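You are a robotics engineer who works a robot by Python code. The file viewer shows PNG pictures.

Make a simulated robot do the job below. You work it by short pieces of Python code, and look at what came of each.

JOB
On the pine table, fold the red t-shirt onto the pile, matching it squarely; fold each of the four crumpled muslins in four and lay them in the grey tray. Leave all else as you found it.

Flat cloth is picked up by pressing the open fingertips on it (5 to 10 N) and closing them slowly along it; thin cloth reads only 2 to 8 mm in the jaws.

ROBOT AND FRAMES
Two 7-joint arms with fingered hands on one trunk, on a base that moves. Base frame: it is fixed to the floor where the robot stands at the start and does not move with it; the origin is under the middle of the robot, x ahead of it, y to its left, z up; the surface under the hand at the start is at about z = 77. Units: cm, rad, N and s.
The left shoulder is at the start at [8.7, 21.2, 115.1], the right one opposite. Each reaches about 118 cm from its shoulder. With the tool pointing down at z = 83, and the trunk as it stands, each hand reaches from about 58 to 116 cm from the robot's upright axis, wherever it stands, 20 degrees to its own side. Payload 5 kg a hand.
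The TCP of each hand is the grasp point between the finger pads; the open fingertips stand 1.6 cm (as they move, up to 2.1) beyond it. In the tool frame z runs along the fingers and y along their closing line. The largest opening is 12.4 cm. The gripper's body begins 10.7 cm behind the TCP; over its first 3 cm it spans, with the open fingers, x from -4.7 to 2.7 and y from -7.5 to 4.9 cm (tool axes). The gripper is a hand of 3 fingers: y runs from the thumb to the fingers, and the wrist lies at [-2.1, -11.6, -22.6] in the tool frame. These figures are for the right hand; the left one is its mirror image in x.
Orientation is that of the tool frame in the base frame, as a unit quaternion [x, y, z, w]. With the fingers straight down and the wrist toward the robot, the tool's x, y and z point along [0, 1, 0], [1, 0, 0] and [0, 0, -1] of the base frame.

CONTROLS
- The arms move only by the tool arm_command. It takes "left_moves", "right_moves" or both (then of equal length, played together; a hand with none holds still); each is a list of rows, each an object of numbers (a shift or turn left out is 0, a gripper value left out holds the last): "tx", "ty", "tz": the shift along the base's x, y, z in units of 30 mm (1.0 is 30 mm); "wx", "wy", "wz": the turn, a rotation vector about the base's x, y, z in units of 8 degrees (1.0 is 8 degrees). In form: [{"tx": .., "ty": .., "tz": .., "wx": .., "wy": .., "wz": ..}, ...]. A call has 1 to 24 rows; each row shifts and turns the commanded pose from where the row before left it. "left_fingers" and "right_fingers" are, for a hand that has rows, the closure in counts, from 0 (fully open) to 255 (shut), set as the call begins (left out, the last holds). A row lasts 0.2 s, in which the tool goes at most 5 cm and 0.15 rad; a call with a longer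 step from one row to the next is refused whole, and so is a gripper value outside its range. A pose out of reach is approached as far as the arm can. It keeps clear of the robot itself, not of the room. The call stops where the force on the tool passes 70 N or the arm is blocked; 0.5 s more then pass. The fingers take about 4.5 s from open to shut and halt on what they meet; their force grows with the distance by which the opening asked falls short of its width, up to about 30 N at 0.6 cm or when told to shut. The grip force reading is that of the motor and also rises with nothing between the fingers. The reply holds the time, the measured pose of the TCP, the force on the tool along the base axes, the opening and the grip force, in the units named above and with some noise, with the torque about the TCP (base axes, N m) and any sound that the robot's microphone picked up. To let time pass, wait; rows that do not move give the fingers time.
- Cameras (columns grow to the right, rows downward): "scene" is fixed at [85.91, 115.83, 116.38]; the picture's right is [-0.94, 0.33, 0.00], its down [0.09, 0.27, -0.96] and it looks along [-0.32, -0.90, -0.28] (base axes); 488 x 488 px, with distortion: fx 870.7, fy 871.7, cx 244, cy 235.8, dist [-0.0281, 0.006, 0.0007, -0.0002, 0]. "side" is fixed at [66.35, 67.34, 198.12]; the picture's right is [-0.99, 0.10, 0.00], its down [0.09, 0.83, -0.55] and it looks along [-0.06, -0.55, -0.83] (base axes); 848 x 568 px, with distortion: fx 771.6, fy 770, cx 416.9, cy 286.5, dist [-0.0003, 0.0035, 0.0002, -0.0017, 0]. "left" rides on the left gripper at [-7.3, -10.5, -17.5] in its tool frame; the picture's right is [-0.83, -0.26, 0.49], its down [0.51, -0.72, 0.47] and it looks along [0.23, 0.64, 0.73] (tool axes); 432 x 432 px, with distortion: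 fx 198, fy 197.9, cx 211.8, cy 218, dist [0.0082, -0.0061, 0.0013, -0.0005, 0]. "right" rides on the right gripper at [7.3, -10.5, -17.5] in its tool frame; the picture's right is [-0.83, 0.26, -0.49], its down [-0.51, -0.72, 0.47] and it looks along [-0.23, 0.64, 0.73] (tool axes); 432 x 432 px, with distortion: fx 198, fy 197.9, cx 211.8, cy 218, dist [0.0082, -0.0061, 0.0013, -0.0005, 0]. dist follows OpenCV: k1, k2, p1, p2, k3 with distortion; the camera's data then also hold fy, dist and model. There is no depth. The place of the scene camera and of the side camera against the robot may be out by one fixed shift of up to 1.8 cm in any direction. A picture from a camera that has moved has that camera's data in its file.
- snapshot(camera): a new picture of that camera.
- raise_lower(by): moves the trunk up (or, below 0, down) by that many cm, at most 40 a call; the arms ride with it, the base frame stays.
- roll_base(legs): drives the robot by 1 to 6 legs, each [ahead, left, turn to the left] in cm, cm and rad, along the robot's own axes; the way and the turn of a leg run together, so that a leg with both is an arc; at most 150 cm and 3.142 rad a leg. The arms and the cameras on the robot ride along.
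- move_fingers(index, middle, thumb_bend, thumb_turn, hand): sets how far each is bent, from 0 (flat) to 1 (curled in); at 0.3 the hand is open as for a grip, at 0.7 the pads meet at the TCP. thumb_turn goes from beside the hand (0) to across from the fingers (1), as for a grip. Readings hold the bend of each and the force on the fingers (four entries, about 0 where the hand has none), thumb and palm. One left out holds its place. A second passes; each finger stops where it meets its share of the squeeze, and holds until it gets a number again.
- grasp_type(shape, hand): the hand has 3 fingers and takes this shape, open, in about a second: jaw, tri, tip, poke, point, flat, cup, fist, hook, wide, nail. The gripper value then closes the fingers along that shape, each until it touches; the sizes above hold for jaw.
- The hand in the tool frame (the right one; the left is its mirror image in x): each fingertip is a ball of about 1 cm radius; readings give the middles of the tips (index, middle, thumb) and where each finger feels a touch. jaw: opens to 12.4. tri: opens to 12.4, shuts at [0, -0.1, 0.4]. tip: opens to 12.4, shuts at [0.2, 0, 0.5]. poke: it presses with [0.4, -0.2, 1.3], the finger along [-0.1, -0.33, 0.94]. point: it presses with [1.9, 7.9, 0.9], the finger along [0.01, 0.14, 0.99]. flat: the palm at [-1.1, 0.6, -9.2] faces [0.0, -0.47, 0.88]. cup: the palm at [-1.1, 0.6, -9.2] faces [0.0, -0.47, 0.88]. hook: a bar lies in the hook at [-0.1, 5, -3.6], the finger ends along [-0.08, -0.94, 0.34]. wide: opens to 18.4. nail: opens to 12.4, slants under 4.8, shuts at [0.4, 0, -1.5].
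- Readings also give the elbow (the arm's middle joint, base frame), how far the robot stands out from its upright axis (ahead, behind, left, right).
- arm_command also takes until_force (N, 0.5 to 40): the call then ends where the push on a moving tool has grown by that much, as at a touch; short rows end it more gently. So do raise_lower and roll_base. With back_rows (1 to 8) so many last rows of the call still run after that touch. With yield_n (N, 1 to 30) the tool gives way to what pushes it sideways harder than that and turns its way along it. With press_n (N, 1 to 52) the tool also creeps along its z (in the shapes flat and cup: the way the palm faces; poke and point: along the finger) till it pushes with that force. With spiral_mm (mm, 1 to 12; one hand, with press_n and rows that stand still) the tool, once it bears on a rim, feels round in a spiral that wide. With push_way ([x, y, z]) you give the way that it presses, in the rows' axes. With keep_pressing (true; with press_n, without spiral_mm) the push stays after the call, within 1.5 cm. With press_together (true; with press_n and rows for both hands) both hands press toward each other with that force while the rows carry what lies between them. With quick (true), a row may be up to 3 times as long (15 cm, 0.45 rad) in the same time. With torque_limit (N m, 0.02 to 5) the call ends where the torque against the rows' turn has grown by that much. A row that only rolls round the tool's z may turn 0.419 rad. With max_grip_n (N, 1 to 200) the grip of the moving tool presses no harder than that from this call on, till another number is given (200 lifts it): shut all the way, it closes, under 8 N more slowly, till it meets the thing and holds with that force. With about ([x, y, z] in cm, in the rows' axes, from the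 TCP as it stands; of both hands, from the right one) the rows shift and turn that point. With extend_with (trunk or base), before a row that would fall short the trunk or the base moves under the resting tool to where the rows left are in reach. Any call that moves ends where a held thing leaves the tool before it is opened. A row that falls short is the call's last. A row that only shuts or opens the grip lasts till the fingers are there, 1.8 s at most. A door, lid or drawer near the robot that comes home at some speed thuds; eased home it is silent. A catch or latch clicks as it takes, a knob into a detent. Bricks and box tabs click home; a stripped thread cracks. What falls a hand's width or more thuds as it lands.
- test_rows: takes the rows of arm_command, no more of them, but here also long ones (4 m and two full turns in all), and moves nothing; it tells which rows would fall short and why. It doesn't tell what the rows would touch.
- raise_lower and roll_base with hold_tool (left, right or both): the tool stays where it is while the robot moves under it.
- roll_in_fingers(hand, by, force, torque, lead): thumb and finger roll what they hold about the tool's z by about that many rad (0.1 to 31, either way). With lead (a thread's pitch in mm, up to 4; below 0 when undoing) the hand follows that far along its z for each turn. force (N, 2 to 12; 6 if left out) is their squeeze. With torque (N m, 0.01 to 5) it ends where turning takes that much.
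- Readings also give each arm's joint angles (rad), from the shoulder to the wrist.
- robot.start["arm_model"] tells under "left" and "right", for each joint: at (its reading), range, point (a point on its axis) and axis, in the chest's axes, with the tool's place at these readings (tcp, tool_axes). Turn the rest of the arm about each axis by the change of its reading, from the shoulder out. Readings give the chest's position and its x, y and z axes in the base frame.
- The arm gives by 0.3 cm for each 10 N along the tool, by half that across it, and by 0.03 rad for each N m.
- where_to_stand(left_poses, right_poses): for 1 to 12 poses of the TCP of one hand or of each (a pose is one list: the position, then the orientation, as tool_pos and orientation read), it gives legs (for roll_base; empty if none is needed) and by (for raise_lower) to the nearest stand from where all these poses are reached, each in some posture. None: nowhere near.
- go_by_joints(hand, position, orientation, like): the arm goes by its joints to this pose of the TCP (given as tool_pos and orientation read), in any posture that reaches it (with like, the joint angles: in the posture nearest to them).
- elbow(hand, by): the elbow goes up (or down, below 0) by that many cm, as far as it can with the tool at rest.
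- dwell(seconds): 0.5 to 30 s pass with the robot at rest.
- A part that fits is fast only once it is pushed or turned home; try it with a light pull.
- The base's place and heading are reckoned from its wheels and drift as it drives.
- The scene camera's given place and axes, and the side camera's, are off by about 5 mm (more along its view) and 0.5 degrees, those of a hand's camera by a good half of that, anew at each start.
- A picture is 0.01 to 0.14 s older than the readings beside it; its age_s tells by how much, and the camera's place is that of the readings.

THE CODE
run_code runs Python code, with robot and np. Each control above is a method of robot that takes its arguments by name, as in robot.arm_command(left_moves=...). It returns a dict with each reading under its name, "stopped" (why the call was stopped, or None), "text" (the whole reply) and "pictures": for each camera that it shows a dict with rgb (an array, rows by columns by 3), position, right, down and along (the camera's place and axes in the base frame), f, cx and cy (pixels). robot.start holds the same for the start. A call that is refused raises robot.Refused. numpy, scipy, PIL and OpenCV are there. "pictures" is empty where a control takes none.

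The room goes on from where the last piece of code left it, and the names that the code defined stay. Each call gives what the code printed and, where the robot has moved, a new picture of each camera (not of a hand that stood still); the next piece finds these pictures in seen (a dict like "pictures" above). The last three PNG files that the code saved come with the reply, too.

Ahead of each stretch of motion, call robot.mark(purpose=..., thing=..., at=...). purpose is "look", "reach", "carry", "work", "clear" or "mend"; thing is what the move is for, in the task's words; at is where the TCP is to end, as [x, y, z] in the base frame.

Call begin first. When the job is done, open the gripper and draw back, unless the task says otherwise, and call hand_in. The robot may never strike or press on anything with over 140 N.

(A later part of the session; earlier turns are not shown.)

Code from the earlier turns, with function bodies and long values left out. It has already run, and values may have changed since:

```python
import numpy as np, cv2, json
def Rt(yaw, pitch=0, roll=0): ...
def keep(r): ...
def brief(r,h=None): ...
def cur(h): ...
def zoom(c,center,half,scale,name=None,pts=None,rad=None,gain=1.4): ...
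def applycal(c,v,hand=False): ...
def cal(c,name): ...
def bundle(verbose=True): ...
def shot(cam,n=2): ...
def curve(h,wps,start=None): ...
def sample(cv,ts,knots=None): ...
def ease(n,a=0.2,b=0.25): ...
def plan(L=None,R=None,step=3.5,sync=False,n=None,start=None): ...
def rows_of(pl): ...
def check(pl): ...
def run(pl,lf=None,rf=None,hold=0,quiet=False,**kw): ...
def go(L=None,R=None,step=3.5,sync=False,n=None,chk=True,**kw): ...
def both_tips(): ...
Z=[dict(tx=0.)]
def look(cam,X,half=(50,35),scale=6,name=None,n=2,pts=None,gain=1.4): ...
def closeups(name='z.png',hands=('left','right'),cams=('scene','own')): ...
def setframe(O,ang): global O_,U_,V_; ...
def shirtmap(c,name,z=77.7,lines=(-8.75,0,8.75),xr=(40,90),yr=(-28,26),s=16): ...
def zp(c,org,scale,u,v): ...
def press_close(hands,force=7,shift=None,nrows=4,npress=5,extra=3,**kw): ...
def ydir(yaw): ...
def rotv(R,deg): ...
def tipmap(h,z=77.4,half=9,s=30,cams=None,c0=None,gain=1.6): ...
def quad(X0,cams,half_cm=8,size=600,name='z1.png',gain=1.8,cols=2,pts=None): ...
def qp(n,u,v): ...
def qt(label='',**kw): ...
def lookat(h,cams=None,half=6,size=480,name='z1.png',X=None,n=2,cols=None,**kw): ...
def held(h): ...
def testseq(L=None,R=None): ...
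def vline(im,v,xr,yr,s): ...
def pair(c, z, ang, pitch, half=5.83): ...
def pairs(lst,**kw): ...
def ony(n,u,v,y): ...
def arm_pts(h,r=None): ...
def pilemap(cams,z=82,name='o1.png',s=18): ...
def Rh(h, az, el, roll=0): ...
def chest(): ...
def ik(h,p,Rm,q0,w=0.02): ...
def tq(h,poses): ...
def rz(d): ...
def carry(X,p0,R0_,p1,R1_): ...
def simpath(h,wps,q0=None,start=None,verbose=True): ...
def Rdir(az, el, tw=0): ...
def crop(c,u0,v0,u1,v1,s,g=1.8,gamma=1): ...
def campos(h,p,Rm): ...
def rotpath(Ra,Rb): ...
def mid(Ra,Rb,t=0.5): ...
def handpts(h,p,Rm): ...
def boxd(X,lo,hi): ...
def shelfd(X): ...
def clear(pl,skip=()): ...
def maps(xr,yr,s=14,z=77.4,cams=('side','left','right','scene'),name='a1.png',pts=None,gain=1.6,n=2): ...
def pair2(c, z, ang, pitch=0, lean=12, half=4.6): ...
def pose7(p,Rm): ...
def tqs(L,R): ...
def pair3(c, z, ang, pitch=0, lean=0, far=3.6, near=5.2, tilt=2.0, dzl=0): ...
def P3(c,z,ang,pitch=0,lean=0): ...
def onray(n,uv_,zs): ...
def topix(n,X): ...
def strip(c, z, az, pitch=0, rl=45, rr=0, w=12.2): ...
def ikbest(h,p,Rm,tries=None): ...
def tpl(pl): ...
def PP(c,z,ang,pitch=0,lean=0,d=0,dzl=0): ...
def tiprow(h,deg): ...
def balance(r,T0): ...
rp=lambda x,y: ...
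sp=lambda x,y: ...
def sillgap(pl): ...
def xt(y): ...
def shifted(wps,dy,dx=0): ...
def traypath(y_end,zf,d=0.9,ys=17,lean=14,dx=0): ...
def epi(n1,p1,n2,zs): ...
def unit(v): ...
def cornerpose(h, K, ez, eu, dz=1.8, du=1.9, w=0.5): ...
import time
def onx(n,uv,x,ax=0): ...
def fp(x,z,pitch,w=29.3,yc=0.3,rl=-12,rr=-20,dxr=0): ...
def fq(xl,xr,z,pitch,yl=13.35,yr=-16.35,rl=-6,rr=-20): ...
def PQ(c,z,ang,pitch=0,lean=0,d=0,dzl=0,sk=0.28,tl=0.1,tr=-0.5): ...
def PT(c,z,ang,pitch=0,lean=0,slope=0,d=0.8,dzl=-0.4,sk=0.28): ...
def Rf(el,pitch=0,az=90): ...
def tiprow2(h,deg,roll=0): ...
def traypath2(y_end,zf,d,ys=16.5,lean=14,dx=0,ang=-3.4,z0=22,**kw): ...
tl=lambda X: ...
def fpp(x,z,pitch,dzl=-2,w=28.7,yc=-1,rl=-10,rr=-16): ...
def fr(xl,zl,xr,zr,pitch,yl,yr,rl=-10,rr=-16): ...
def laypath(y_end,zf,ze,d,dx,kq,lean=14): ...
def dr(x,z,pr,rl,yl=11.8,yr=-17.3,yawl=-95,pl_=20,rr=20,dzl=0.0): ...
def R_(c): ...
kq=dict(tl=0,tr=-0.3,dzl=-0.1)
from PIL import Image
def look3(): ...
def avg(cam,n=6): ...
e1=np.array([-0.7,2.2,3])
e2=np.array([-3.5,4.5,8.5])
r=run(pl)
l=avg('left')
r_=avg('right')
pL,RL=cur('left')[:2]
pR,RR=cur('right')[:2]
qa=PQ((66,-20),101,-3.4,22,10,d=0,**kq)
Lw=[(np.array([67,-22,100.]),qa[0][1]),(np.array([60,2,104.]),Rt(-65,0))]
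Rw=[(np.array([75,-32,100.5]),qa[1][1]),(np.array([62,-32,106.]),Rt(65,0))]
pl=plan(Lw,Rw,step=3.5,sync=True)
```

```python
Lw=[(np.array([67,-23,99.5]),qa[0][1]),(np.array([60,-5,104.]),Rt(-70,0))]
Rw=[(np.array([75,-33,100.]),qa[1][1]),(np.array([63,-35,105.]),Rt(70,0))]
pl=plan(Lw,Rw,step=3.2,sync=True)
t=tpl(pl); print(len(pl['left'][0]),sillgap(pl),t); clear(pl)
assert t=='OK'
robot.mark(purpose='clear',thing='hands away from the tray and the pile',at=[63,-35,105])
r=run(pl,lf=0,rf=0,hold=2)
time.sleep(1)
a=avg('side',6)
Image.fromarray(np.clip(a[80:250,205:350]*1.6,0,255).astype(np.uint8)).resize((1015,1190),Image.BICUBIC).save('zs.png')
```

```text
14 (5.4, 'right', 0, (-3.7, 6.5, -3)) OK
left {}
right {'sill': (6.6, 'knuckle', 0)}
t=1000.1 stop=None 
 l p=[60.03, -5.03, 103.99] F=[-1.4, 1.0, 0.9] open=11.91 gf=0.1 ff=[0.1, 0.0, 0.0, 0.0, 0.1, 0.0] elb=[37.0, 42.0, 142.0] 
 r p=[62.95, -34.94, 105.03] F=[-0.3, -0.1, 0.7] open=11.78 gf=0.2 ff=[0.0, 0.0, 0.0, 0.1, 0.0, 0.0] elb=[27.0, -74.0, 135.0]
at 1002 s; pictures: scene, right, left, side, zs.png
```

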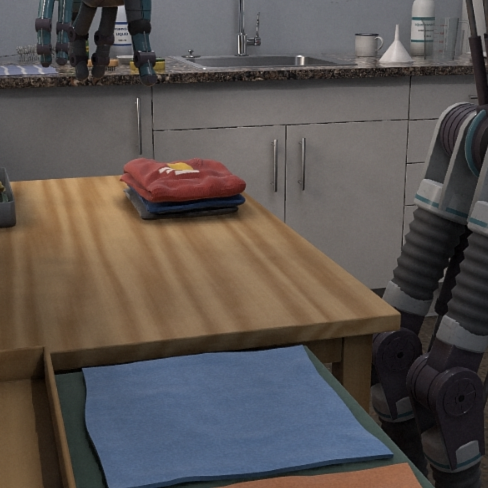

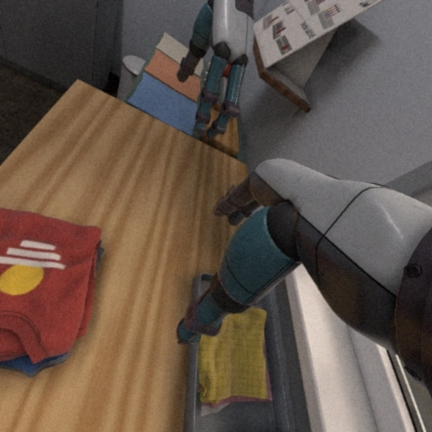

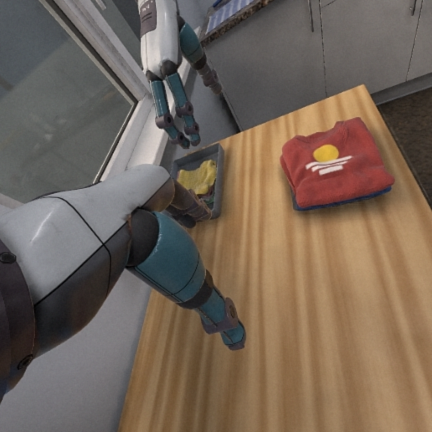

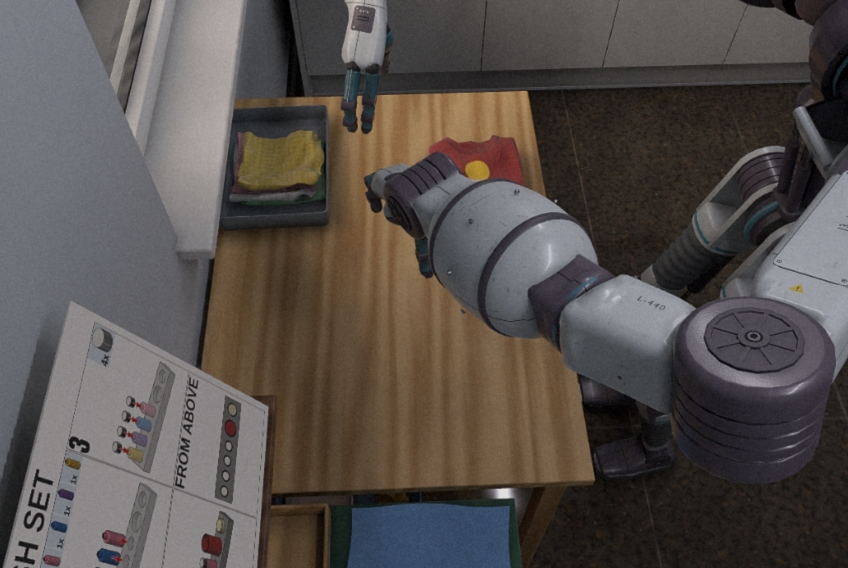

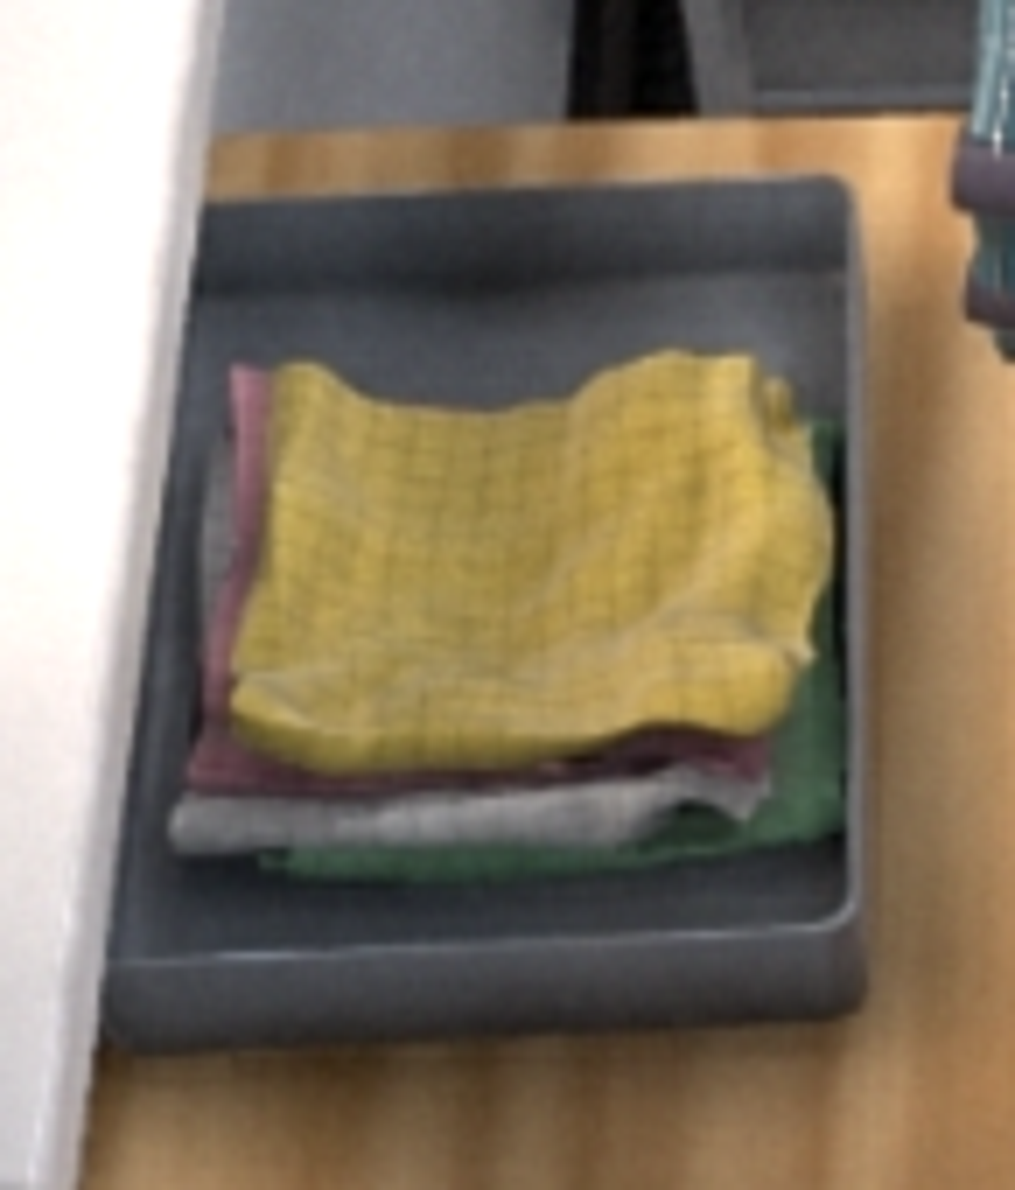

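```python
maps((68,98),(-64,-26),18,82.5,['side','right','left'],'fin_tray.png',gain=1.5,n=4)
s0=robot.start['pictures']
a=avg('side',3).astype(np.uint8); b=avg('scene',3).astype(np.uint8)
top=np.hstack([s0['side']['rgb'],a]); 
bot=np.zeros((488,1696,3),np.uint8); bot[:,180:668]=s0['scene']['rgb']; bot[:,1028:1516]=b
Image.fromarray(np.vstack([top,bot])).save('cmp.png')
l=avg('left'); r_=avg('right')
A=Image.fromarray(np.clip(l[100:230,270:410]*1.4,0,255).astype(np.uint8)).resize((840,780),Image.BICUBIC)
B=Image.fromarray(np.clip(r_[285:425,160:310]*1.6,0,255).astype(np.uint8)).resize((836,780),Image.BICUBIC)
Image.fromarray(np.hstack([np.array(A),np.array(B)])).save('fin2.png')
```

```text
at 1012 s; pictures: cmp.png, fin2.png
```

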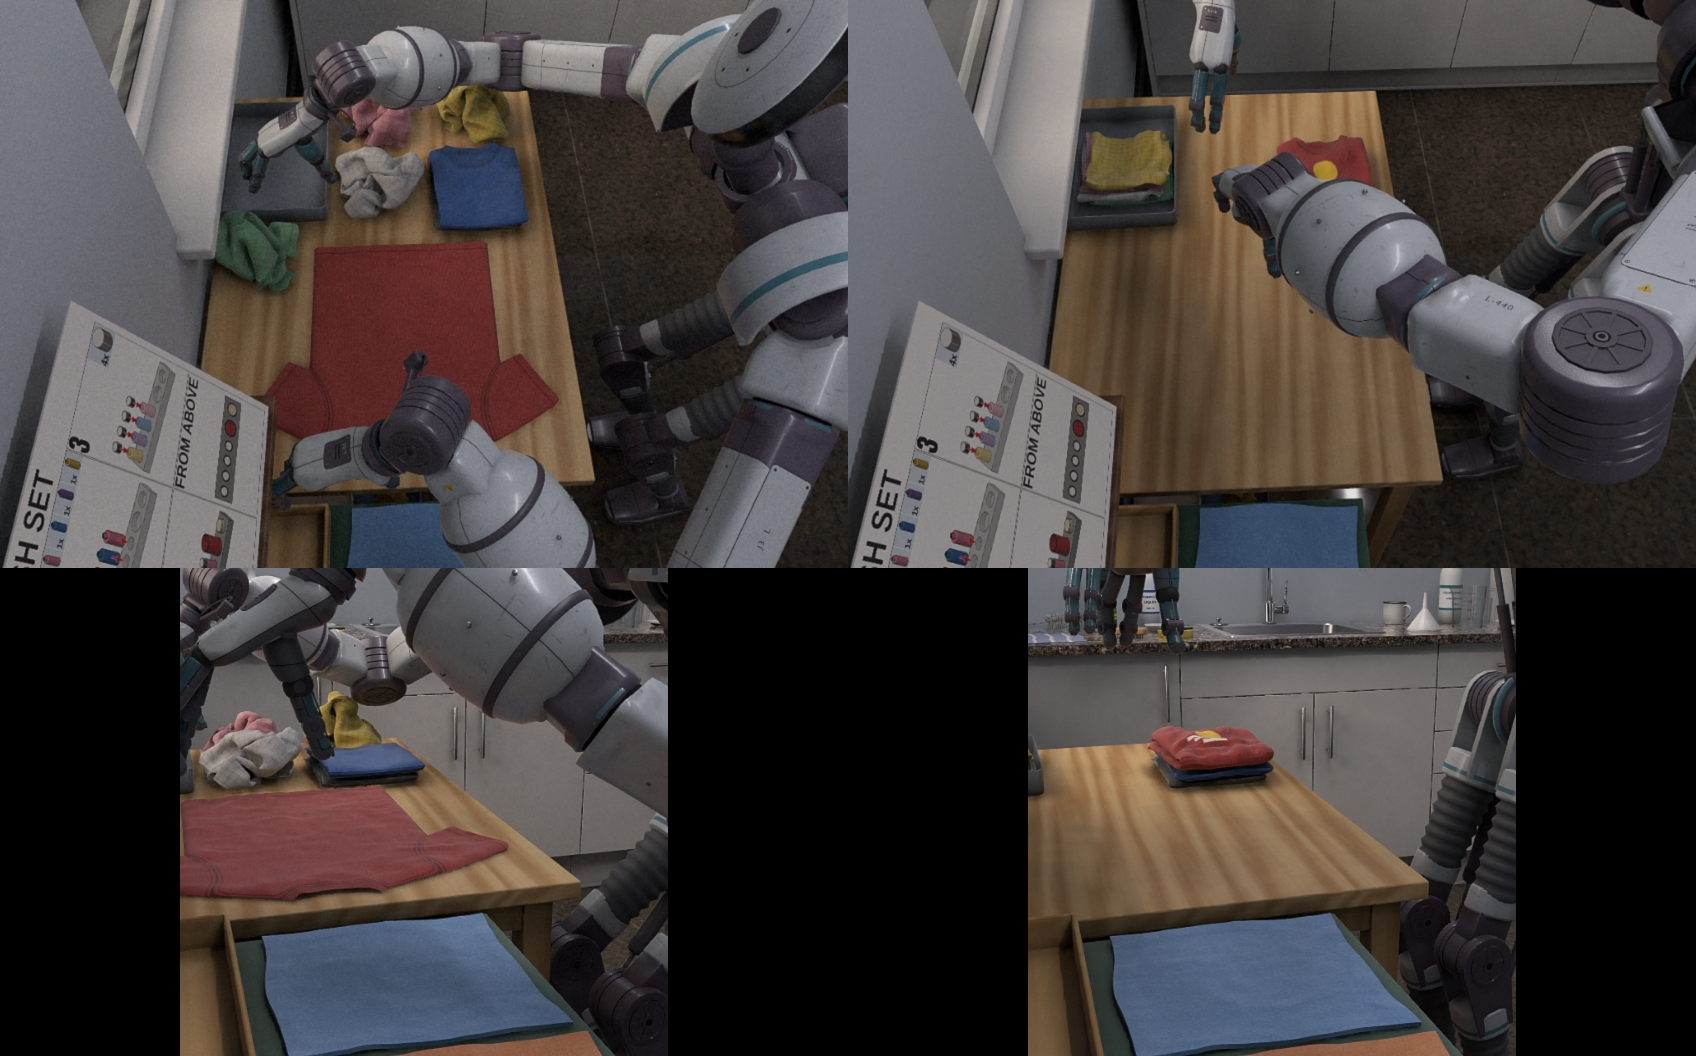

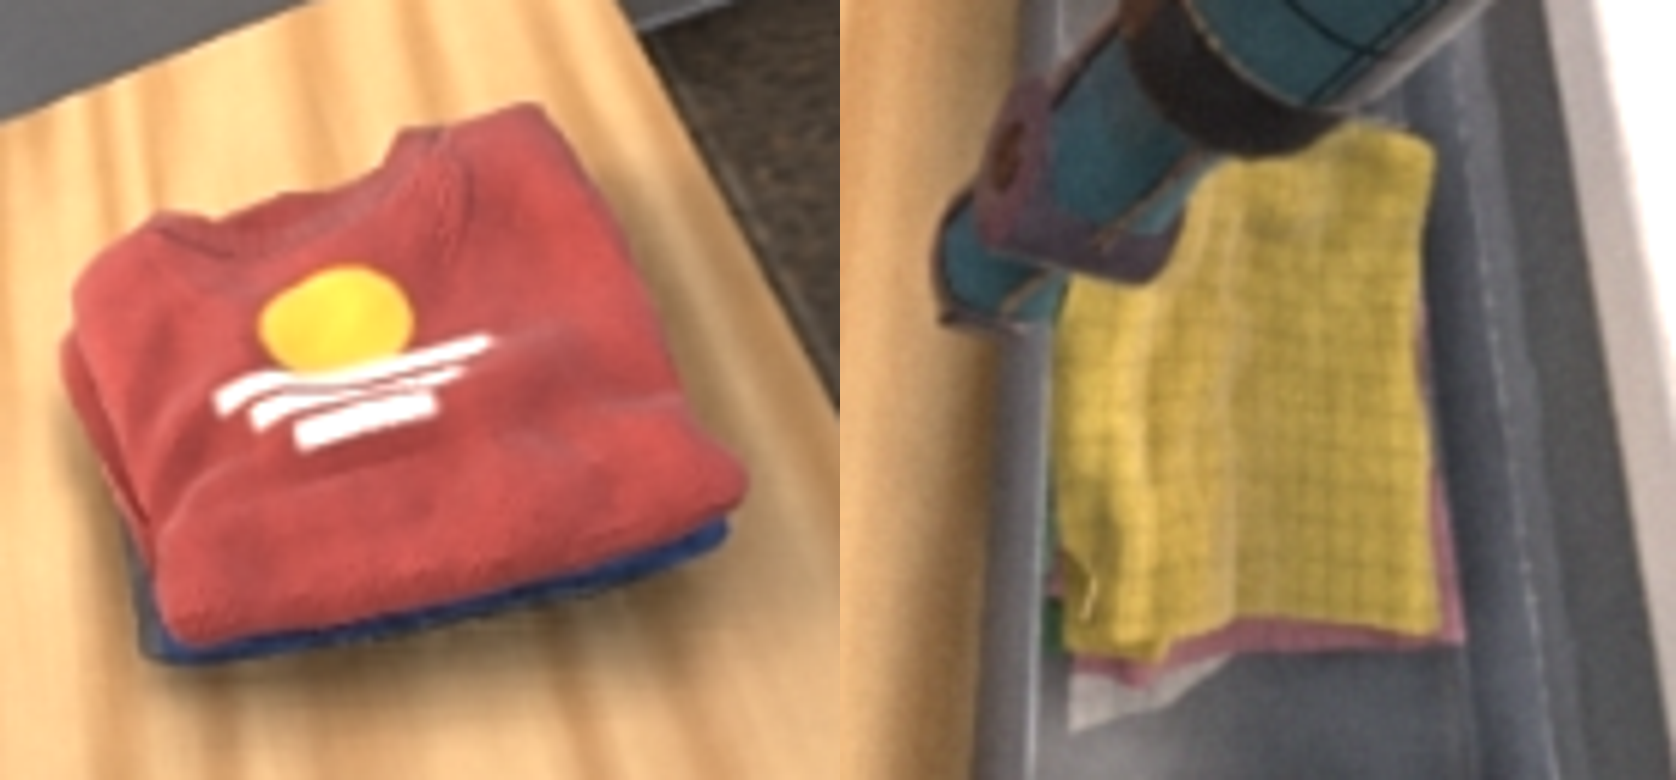

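```python
a0=avg('side',5)
time.sleep(3)
maps((68,98),(-64,-26),22,82.5,['side','right'],'fin_tray.png',gain=1.5,n=4)
a1=avg('side',5)
d=np.abs(a1-a0).mean(2)
print(d[110:230,220:330].mean(), np.percentile(d[110:230,220:330],99.5), d[300:450,230:380].mean(), np.percentile(d[300:450,230:380],99.5))
f=lambda a: np.array(Image.fromarray(np.clip(a[95:235,215:340]*1.6,0,255).astype(np.uint8)).resize((750,840),Image.BICUBIC))
Image.fromarray(np.hstack([f(a0),f(a1)])).save('zs.png')
```

```text
1.1491060606060606 3.7333333333333365 1.1589925925925928 3.7999999999999985
at 1019 s; pictures: fin_tray.png, zs.png
```

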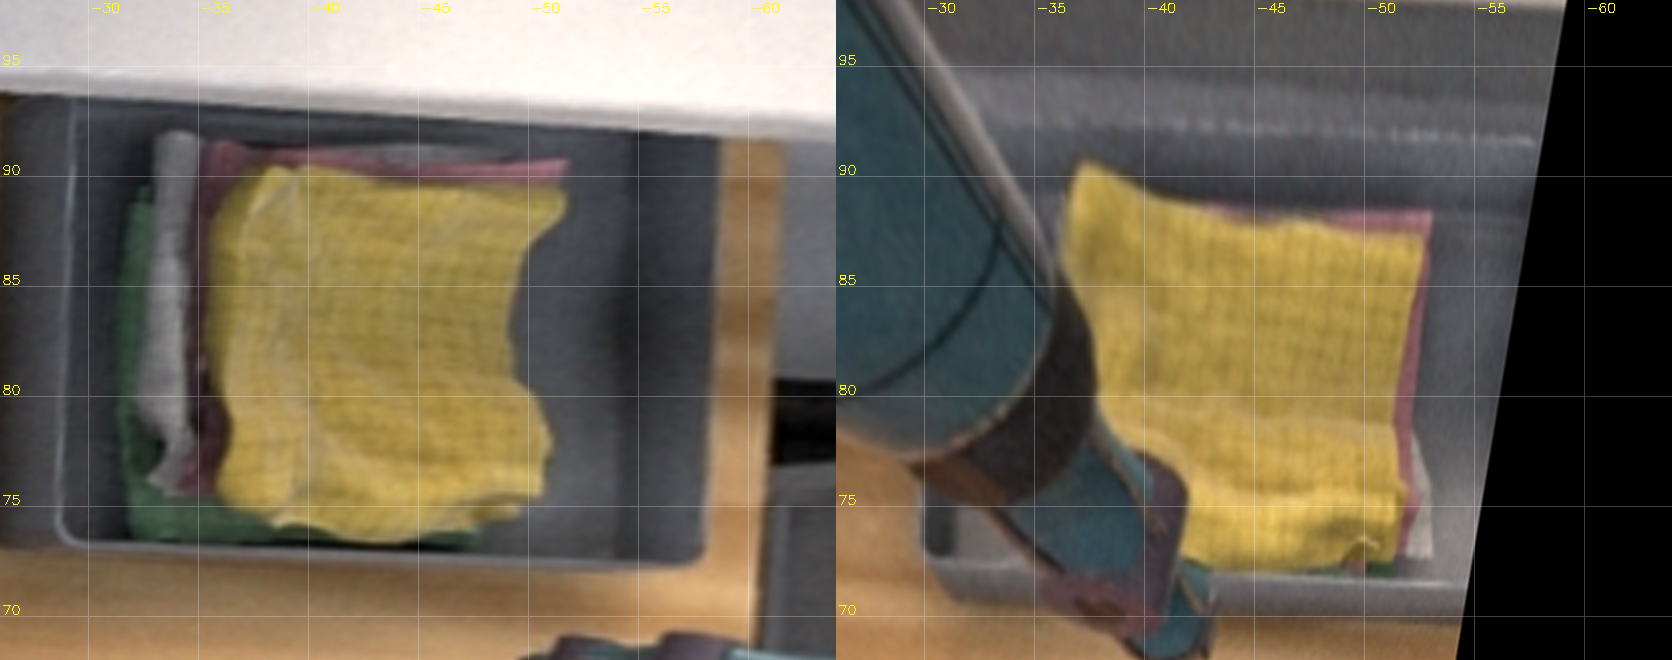

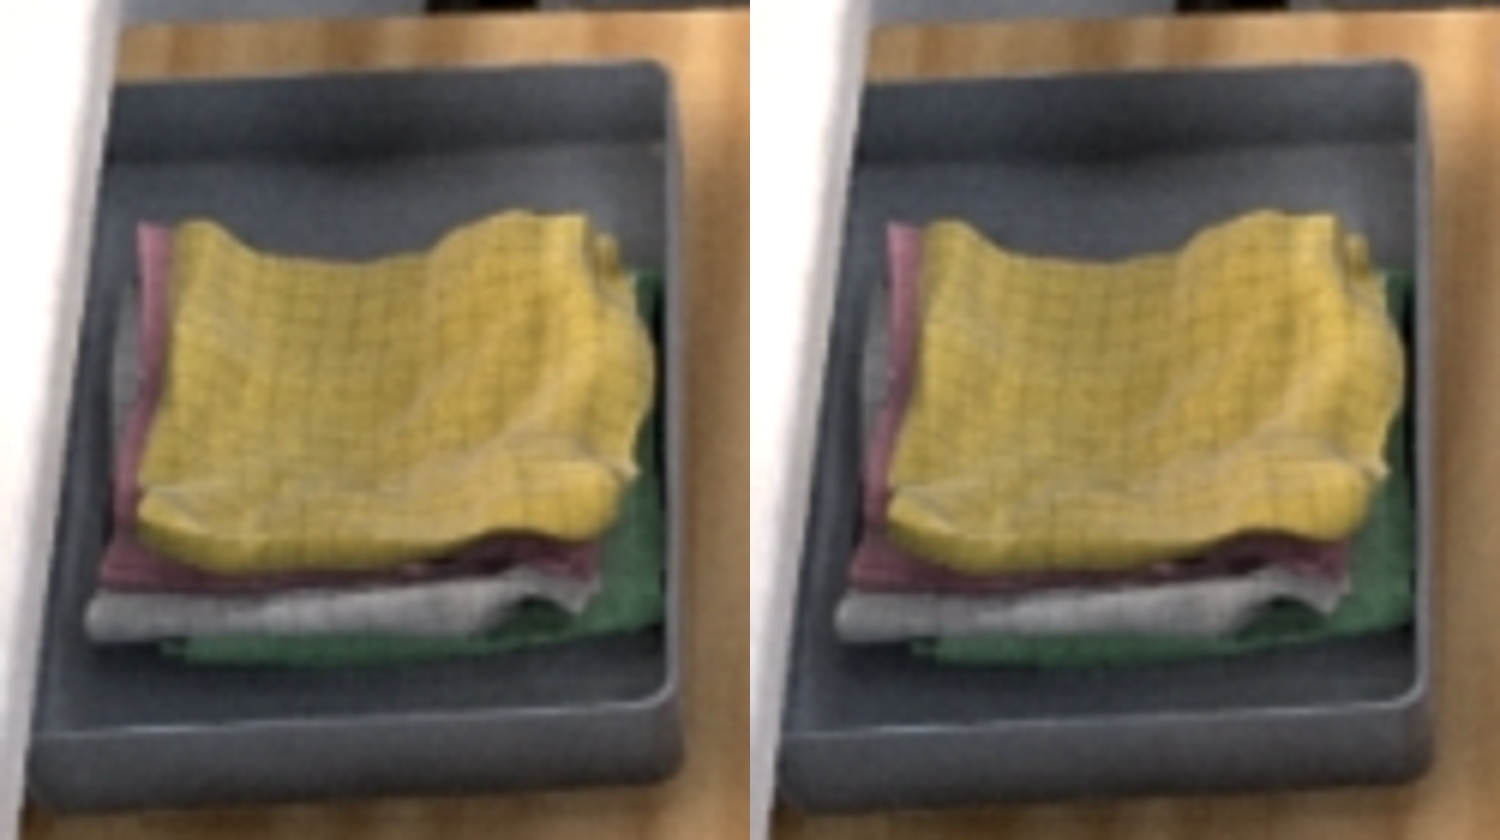

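Request:
hand_in()

```text
Handed in.
```

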